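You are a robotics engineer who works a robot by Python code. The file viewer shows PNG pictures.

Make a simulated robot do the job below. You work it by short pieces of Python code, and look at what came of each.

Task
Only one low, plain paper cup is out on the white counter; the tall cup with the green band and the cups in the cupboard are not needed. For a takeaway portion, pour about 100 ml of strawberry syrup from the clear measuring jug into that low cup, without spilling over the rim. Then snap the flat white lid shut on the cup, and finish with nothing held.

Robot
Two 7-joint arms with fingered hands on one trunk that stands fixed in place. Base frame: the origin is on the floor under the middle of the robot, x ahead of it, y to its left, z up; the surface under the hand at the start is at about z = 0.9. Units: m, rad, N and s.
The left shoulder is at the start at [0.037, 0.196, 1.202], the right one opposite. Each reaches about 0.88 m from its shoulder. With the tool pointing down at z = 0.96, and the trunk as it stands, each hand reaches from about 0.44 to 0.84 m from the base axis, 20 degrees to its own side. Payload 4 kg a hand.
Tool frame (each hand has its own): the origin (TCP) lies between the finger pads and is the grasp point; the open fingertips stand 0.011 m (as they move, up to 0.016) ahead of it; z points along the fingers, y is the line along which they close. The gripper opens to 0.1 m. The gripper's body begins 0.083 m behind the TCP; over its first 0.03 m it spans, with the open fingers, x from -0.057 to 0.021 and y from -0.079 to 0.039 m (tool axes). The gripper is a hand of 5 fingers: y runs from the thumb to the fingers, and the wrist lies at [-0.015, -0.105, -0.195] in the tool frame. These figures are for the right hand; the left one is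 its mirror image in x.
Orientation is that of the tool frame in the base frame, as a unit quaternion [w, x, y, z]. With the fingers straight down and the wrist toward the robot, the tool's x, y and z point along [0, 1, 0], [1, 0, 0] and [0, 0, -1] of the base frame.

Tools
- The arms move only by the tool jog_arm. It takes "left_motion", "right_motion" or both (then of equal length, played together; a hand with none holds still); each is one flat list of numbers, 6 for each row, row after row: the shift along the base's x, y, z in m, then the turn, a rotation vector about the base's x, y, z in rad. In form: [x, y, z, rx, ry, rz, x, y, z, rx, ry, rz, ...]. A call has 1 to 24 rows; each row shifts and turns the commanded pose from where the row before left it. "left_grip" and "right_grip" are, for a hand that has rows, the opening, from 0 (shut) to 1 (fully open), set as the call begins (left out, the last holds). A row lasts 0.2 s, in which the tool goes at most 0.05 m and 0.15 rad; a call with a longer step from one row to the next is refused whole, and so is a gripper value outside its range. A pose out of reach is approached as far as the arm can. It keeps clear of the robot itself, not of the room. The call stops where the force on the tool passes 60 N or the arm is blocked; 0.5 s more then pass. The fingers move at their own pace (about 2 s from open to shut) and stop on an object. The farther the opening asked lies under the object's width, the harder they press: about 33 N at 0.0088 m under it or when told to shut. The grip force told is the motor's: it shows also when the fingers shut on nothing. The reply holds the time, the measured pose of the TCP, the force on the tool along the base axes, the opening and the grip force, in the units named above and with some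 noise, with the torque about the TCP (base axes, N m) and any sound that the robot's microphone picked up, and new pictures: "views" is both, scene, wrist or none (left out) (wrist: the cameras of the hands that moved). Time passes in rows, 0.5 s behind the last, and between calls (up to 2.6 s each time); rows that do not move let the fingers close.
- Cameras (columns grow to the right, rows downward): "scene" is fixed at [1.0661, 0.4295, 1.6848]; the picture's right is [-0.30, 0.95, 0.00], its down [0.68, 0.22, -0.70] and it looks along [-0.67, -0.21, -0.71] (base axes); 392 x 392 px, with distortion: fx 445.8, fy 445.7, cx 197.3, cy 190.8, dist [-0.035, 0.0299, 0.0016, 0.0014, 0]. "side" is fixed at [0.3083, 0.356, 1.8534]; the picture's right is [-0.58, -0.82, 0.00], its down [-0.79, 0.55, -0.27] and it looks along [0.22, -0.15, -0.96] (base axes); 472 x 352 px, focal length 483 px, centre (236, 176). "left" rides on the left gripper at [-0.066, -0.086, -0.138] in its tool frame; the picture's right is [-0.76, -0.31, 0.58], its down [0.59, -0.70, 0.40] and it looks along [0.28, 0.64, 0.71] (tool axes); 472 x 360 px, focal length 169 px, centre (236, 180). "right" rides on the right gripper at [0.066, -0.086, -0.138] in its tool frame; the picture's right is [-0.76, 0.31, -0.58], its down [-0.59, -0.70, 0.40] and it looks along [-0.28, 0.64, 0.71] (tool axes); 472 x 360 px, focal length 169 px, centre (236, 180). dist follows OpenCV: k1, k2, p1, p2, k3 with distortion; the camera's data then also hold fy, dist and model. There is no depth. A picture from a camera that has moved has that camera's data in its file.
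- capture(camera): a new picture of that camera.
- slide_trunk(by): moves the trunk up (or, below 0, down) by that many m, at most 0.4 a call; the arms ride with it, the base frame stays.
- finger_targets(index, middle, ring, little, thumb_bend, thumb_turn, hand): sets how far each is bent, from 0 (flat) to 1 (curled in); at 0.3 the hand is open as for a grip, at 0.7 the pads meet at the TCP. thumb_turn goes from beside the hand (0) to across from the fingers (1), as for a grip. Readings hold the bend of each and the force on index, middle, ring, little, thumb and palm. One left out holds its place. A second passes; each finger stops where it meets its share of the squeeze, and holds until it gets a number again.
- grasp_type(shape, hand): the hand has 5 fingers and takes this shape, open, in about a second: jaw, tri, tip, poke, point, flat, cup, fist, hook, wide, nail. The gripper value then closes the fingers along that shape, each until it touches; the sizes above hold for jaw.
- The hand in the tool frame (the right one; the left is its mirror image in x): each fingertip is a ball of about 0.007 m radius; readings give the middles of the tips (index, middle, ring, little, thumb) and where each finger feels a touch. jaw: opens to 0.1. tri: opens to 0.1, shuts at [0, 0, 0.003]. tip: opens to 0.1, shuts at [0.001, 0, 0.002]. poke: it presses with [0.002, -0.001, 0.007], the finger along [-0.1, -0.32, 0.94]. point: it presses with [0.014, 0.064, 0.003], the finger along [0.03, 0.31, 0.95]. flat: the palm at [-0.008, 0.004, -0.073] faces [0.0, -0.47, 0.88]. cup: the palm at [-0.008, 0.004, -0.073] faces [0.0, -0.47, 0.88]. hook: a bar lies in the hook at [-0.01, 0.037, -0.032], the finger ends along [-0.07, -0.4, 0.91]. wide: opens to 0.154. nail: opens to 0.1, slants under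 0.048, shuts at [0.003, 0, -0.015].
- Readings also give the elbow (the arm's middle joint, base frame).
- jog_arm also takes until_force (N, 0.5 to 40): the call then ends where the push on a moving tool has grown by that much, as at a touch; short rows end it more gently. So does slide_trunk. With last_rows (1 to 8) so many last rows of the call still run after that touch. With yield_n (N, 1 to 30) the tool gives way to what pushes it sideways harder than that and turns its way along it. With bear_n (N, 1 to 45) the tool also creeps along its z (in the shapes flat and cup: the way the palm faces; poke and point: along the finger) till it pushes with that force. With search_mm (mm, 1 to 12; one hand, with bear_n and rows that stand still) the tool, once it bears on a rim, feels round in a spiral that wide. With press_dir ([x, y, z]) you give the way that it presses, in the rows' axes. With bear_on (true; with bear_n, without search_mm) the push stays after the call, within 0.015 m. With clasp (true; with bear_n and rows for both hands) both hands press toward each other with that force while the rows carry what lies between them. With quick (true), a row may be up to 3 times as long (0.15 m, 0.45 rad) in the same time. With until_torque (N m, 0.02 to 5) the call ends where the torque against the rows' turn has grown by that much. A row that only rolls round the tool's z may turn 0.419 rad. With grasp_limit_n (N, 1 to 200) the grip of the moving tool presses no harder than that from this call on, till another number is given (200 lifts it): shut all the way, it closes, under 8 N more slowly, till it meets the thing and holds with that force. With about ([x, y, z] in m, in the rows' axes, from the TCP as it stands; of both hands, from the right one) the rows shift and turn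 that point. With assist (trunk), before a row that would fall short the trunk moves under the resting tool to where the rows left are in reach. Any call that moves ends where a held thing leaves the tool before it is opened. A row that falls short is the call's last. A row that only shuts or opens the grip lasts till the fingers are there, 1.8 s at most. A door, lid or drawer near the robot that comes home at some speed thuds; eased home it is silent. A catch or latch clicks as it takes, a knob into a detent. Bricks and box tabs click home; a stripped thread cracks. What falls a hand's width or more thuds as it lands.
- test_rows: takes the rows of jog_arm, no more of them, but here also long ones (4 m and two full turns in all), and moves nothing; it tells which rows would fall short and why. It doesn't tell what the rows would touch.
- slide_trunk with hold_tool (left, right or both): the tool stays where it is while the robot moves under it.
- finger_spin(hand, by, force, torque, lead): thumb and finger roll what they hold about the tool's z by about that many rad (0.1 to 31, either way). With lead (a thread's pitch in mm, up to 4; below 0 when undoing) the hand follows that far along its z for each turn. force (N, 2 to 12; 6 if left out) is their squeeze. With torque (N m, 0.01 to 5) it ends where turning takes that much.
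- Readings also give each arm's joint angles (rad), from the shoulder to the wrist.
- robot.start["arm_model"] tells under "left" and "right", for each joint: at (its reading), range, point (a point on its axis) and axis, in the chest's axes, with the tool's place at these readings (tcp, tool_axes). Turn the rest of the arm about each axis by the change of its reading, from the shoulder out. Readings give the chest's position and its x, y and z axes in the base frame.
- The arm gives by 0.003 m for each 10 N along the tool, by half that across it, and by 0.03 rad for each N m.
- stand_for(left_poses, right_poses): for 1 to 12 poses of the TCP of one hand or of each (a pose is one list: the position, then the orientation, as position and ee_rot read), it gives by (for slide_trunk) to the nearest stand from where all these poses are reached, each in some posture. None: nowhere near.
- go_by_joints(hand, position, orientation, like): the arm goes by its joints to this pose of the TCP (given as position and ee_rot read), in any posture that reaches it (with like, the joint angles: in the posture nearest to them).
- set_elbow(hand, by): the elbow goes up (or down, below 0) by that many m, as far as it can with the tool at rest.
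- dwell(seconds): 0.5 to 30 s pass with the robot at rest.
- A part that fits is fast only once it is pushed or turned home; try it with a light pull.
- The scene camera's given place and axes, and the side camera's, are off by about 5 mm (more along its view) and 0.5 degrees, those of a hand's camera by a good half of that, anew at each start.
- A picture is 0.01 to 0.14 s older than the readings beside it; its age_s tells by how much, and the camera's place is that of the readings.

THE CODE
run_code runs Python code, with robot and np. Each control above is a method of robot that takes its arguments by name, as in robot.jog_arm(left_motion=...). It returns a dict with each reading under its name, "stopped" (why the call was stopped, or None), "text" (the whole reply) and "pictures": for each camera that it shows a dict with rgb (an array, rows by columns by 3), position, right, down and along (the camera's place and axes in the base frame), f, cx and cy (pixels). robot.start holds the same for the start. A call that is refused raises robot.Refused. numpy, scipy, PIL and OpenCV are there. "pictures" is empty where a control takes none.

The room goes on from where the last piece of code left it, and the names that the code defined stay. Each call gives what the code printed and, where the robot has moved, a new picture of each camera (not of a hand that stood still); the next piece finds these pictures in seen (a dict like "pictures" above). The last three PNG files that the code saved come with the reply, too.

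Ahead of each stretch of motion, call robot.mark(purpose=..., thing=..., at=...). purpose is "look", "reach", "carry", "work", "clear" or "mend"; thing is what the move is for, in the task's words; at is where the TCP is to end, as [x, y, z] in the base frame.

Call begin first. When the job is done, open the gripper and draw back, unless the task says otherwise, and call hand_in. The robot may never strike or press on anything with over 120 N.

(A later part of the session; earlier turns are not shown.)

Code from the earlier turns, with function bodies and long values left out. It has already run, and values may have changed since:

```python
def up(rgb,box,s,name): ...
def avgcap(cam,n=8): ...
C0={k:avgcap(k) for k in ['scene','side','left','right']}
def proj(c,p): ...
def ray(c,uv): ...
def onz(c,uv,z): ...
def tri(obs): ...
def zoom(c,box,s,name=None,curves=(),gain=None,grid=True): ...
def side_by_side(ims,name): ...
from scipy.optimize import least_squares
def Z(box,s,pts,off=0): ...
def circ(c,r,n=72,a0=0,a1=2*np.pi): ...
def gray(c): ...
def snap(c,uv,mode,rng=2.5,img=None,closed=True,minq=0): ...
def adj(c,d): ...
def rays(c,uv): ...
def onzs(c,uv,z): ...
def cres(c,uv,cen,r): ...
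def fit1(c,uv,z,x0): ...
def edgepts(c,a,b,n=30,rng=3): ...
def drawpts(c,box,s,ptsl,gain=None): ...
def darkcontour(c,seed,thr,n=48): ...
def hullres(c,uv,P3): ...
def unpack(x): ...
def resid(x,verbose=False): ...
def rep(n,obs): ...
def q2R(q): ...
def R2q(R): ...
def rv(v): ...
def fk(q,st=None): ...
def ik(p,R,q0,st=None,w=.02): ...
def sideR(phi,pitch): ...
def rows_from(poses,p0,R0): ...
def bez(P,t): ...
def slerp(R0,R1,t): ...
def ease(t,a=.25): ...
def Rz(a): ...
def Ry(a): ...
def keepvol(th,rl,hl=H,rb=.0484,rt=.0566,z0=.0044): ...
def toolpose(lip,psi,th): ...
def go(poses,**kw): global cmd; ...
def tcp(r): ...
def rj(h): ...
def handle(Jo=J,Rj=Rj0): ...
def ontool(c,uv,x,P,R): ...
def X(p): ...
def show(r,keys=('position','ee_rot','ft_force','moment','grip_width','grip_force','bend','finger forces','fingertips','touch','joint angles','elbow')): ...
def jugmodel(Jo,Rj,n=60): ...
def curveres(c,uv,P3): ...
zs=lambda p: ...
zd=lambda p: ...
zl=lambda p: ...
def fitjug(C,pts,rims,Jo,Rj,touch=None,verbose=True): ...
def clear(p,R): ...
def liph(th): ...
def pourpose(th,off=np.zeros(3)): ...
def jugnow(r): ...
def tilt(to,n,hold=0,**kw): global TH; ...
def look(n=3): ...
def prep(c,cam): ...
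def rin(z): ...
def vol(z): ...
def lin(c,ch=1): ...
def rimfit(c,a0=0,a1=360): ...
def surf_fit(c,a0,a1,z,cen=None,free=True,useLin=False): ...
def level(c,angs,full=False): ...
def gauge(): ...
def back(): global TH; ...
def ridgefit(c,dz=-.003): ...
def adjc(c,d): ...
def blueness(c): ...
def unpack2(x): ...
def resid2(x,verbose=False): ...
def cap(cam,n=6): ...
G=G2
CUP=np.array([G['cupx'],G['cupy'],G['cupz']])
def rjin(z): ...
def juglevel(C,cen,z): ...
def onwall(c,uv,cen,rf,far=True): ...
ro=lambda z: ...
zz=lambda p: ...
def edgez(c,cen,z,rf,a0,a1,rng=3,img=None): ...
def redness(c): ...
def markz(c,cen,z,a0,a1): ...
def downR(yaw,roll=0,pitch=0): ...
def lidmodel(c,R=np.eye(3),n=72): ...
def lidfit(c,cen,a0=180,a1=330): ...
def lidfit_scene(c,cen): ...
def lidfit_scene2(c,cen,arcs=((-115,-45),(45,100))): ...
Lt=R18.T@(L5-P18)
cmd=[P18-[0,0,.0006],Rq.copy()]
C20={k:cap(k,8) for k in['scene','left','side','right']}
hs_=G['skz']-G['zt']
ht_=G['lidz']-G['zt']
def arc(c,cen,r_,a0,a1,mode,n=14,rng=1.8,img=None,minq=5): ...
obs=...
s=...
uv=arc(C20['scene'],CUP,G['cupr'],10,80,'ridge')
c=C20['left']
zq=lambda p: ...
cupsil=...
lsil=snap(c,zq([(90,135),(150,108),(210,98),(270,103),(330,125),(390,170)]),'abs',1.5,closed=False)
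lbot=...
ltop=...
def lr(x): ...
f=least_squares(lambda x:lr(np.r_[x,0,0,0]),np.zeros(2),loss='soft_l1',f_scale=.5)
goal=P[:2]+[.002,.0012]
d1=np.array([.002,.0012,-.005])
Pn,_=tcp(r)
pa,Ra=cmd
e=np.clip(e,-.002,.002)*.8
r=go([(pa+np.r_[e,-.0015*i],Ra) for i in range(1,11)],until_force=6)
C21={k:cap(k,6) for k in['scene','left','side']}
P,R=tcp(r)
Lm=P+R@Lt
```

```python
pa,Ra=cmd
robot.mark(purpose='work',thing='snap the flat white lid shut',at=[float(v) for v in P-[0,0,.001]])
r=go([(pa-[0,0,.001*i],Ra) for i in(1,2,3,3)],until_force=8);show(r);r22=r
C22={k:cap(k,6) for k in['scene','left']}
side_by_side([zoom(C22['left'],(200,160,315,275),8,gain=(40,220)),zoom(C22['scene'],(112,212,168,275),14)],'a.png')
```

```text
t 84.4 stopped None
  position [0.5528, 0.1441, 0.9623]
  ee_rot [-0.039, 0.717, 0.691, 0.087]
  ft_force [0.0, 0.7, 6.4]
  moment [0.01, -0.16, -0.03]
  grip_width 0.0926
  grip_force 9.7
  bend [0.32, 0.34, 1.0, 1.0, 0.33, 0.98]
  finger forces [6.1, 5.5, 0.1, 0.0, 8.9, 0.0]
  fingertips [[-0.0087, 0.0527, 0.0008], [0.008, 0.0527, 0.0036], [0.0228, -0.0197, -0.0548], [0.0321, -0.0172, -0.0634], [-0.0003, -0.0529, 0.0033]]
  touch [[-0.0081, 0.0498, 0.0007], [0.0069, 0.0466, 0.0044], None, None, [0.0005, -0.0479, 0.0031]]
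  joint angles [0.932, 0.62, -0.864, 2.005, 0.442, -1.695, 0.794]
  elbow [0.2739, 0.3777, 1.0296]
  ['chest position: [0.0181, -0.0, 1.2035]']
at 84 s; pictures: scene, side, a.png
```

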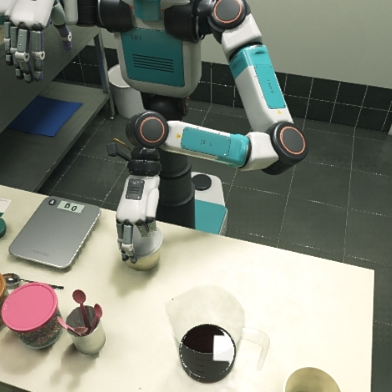

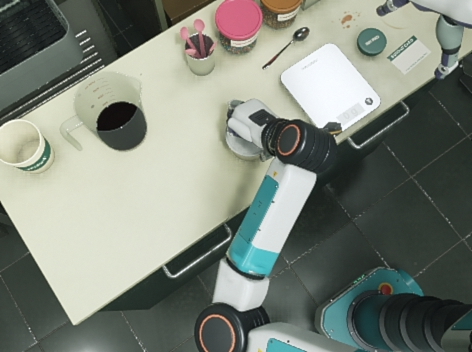

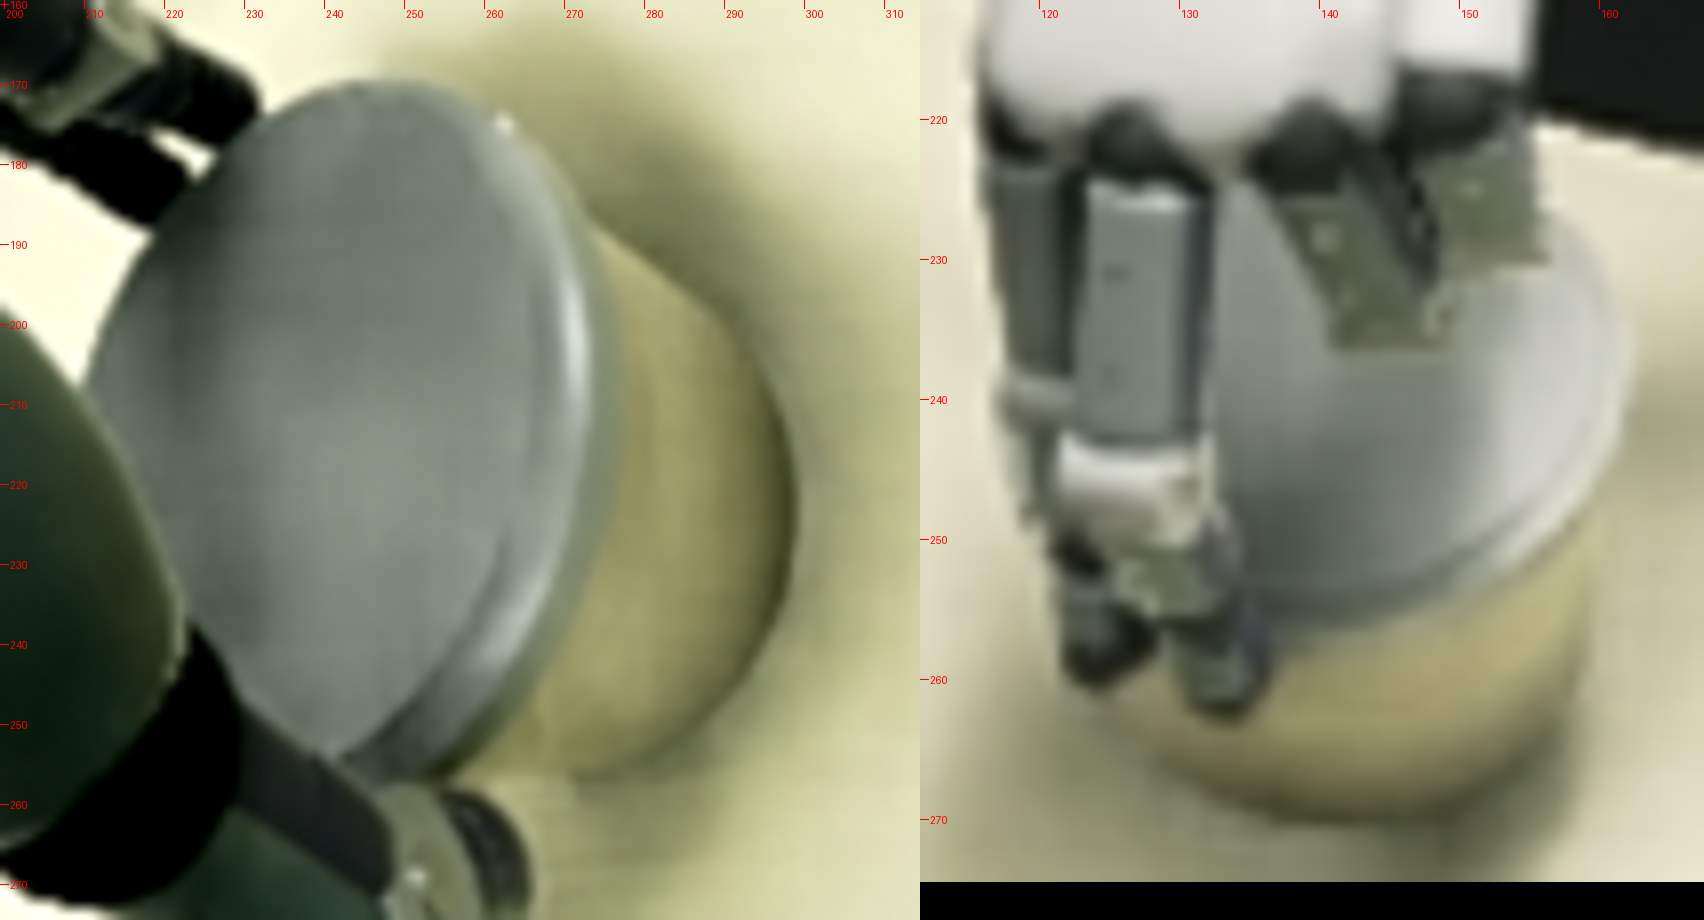

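```python
pa,Ra=cmd
r=go([(pa+[0,0,h],Ra) for h in(.002,.0045,.0065,.0075,.0075,.0075,.0075,.0075)]);show(r,('position','ft_force','moment','grip_width','finger forces'));r23=r
C23={k:cap(k,6) for k in['scene','left']}
side_by_side([zoom(C23['left'],(200,160,315,275),8,gain=(40,220)),zoom(C23['scene'],(112,212,168,275),14)],'a.png')
```

```text
t 86.1 stopped None
  position [0.5538, 0.1449, 0.963]
  ft_force [-0.6, -0.4, -1.5]
  moment [0.0, 0.0, 0.02]
  grip_width 0.0922
  finger forces [4.3, 4.8, 0.0, 0.1, 9.1, 0.0]
  ['left_mean force: [-0.16, -0.03, -1.18]', 'chest position: [0.0187, 0.0002, 1.2034]']
at 86 s; pictures: scene, side, a.png
```

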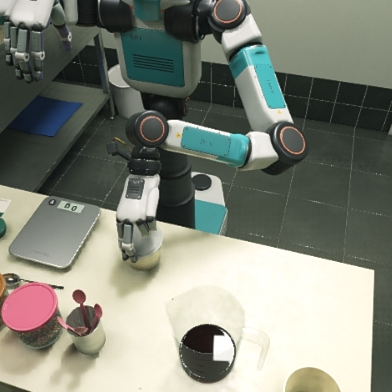

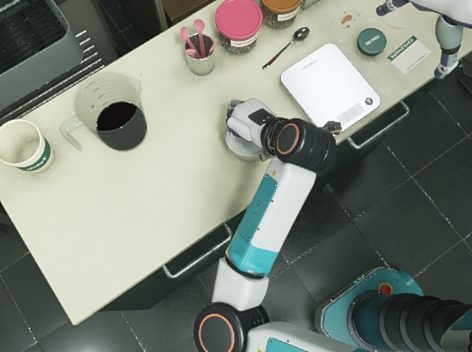

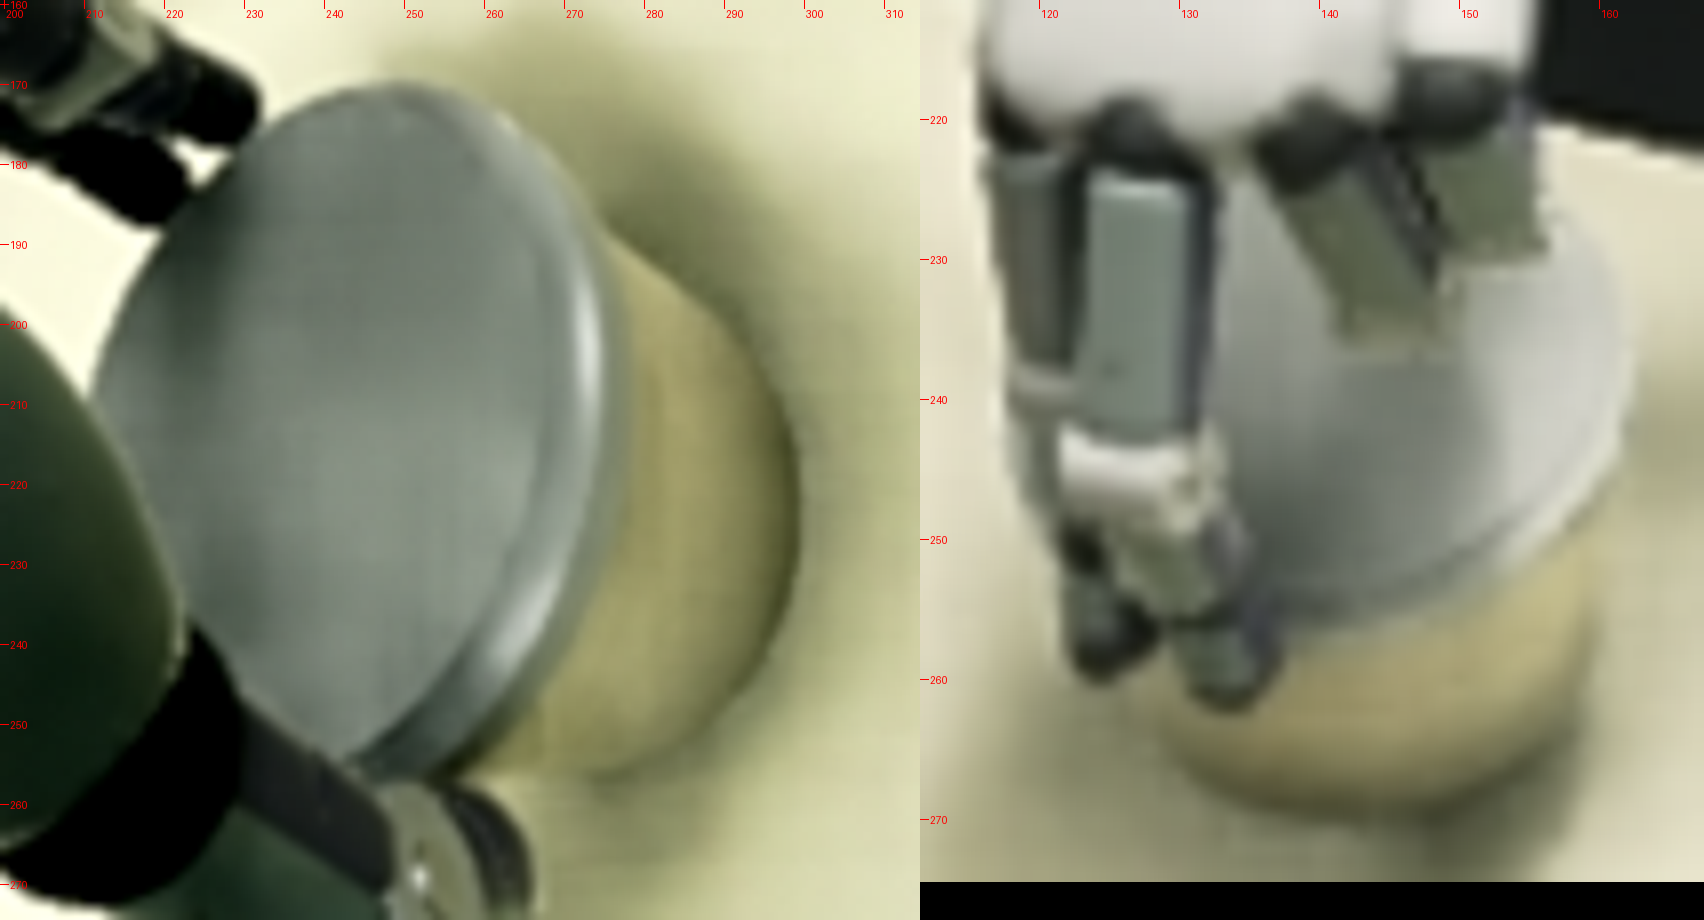

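```python
pa,Ra=cmd;pend=np.array([.49,.30,1.12])
robot.mark(purpose='clear',thing='flat white lid',at=[float(v) for v in pend])
r=go([(pa+[0,0,-.001],Ra)]*3,left_grip=1.0);show(r,('position','ft_force','grip_width','finger forces','touch'))
assert r['left_grip_width']>.098 and max(r['left_finger forces'])<1
pa,Ra=cmd;N=12
poses=[(bez([pa,pa+[0,0,.07],pa+[0,0,.11],pend+[.02,-.05,0],pend],ease(i/N,.35)),Ra) for i in range(1,N+1)]
r=go(poses);show(r,('position','ft_force','grip_width','finger forces'))
C24={k:cap(k,8) for k in['scene','left','side','right']}
Lf=CUP+[0,0,-.0055]
side_by_side([zoom(C24['scene'],(112,212,168,275),11,curves=lidmodel(Lf,n=36)),zoom(C24['side'],(218,105,280,168),11,curves=lidmodel(Lf,n=36)),zoom(C24['right'],(85,148,145,205),10)],'a.png')
side_by_side([zoom(C24['scene'],(0,180,392,392),2,grid=False),zoom(C0['scene'],(0,180,392,392),2,grid=False)],'b.png')
df=np.abs(C24['side']['rgb']-C0['side']['rgb']*C24['side']['rgb'][180:200,150:200].mean()/C0['side']['rgb'][180:200,150:200].mean())*4
side_by_side([zoom(C24['side'],(0,0,472,352),2,grid=False),zoom({'rgb':df},(0,0,472,352),2,grid=False)],'c.png')
```

```text
t 87.2 stopped None
  position [0.5538, 0.1448, 0.9635]
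  ft_force [1.0, 0.8, -1.0]
  grip_width 0.0981
  finger forces [0.0, 0.1, 0.0, 0.1, 0.0, 0.1]
  touch None
  ['left_mean force: [-0.33, 0.02, -0.51]', 'chest position: [0.0187, 0.0002, 1.2034]']
t 90.1 stopped None
  position [0.4893, 0.2996, 1.118]
  ft_force [-0.3, -0.3, -0.2]
  grip_width 0.0998
  finger forces [0.0, 0.0, 0.0, 0.1, 0.1, 0.1]
  ['chest position: [0.0186, 0.0002, 1.2041]']
at 90 s; pictures: scene, left, side, a.png, b.png, c.png
```

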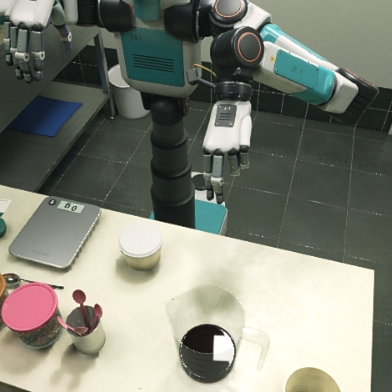

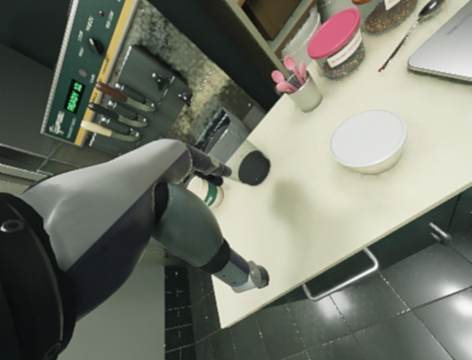

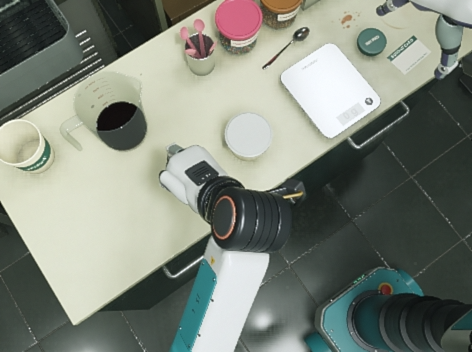

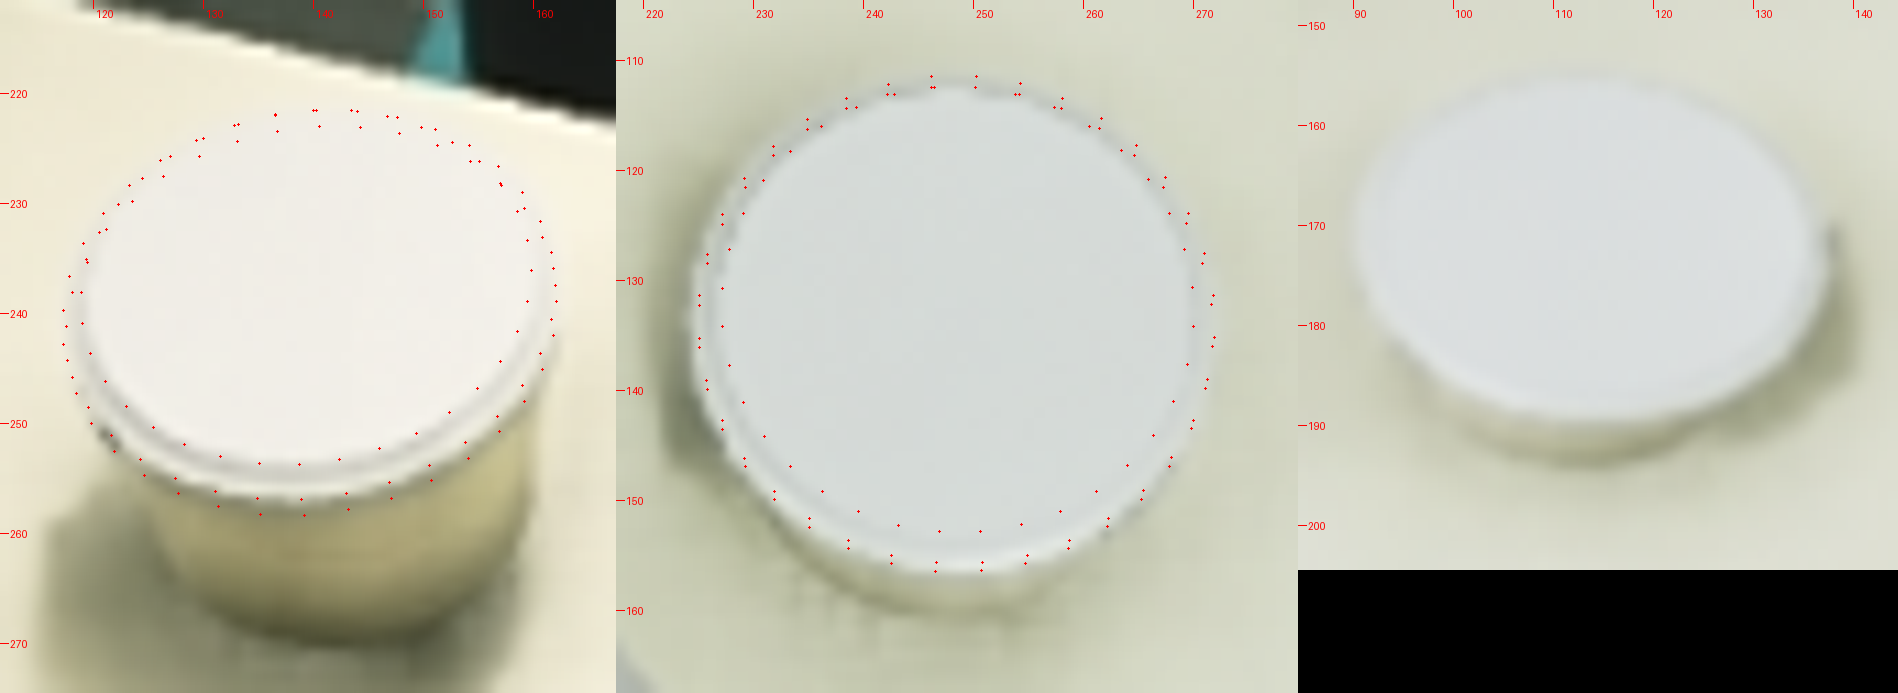

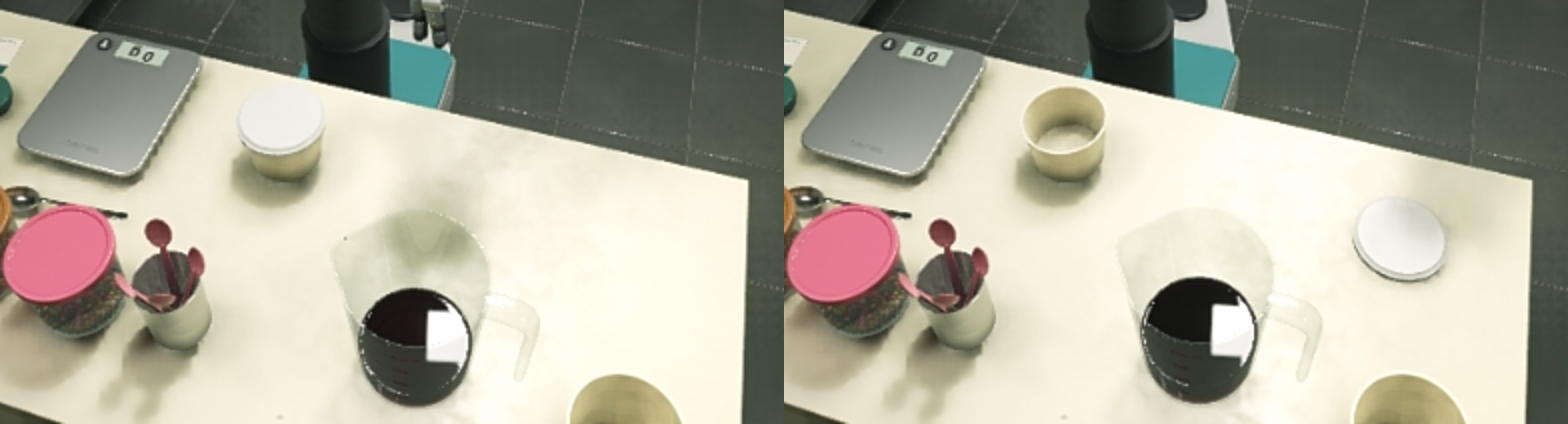

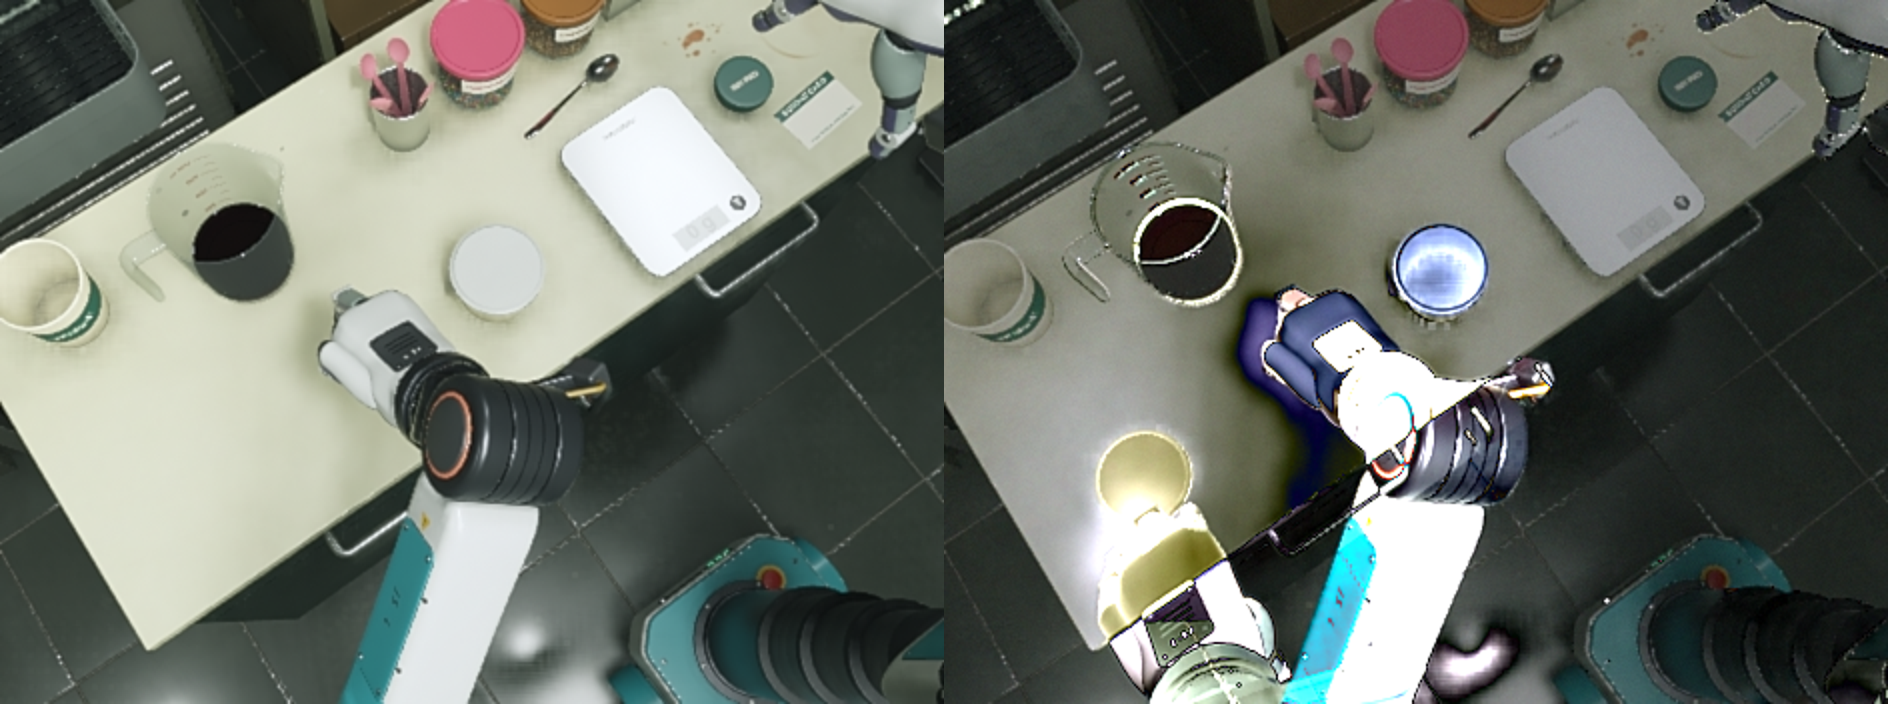

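Request:
hand_in()

```text
Handed in.
```

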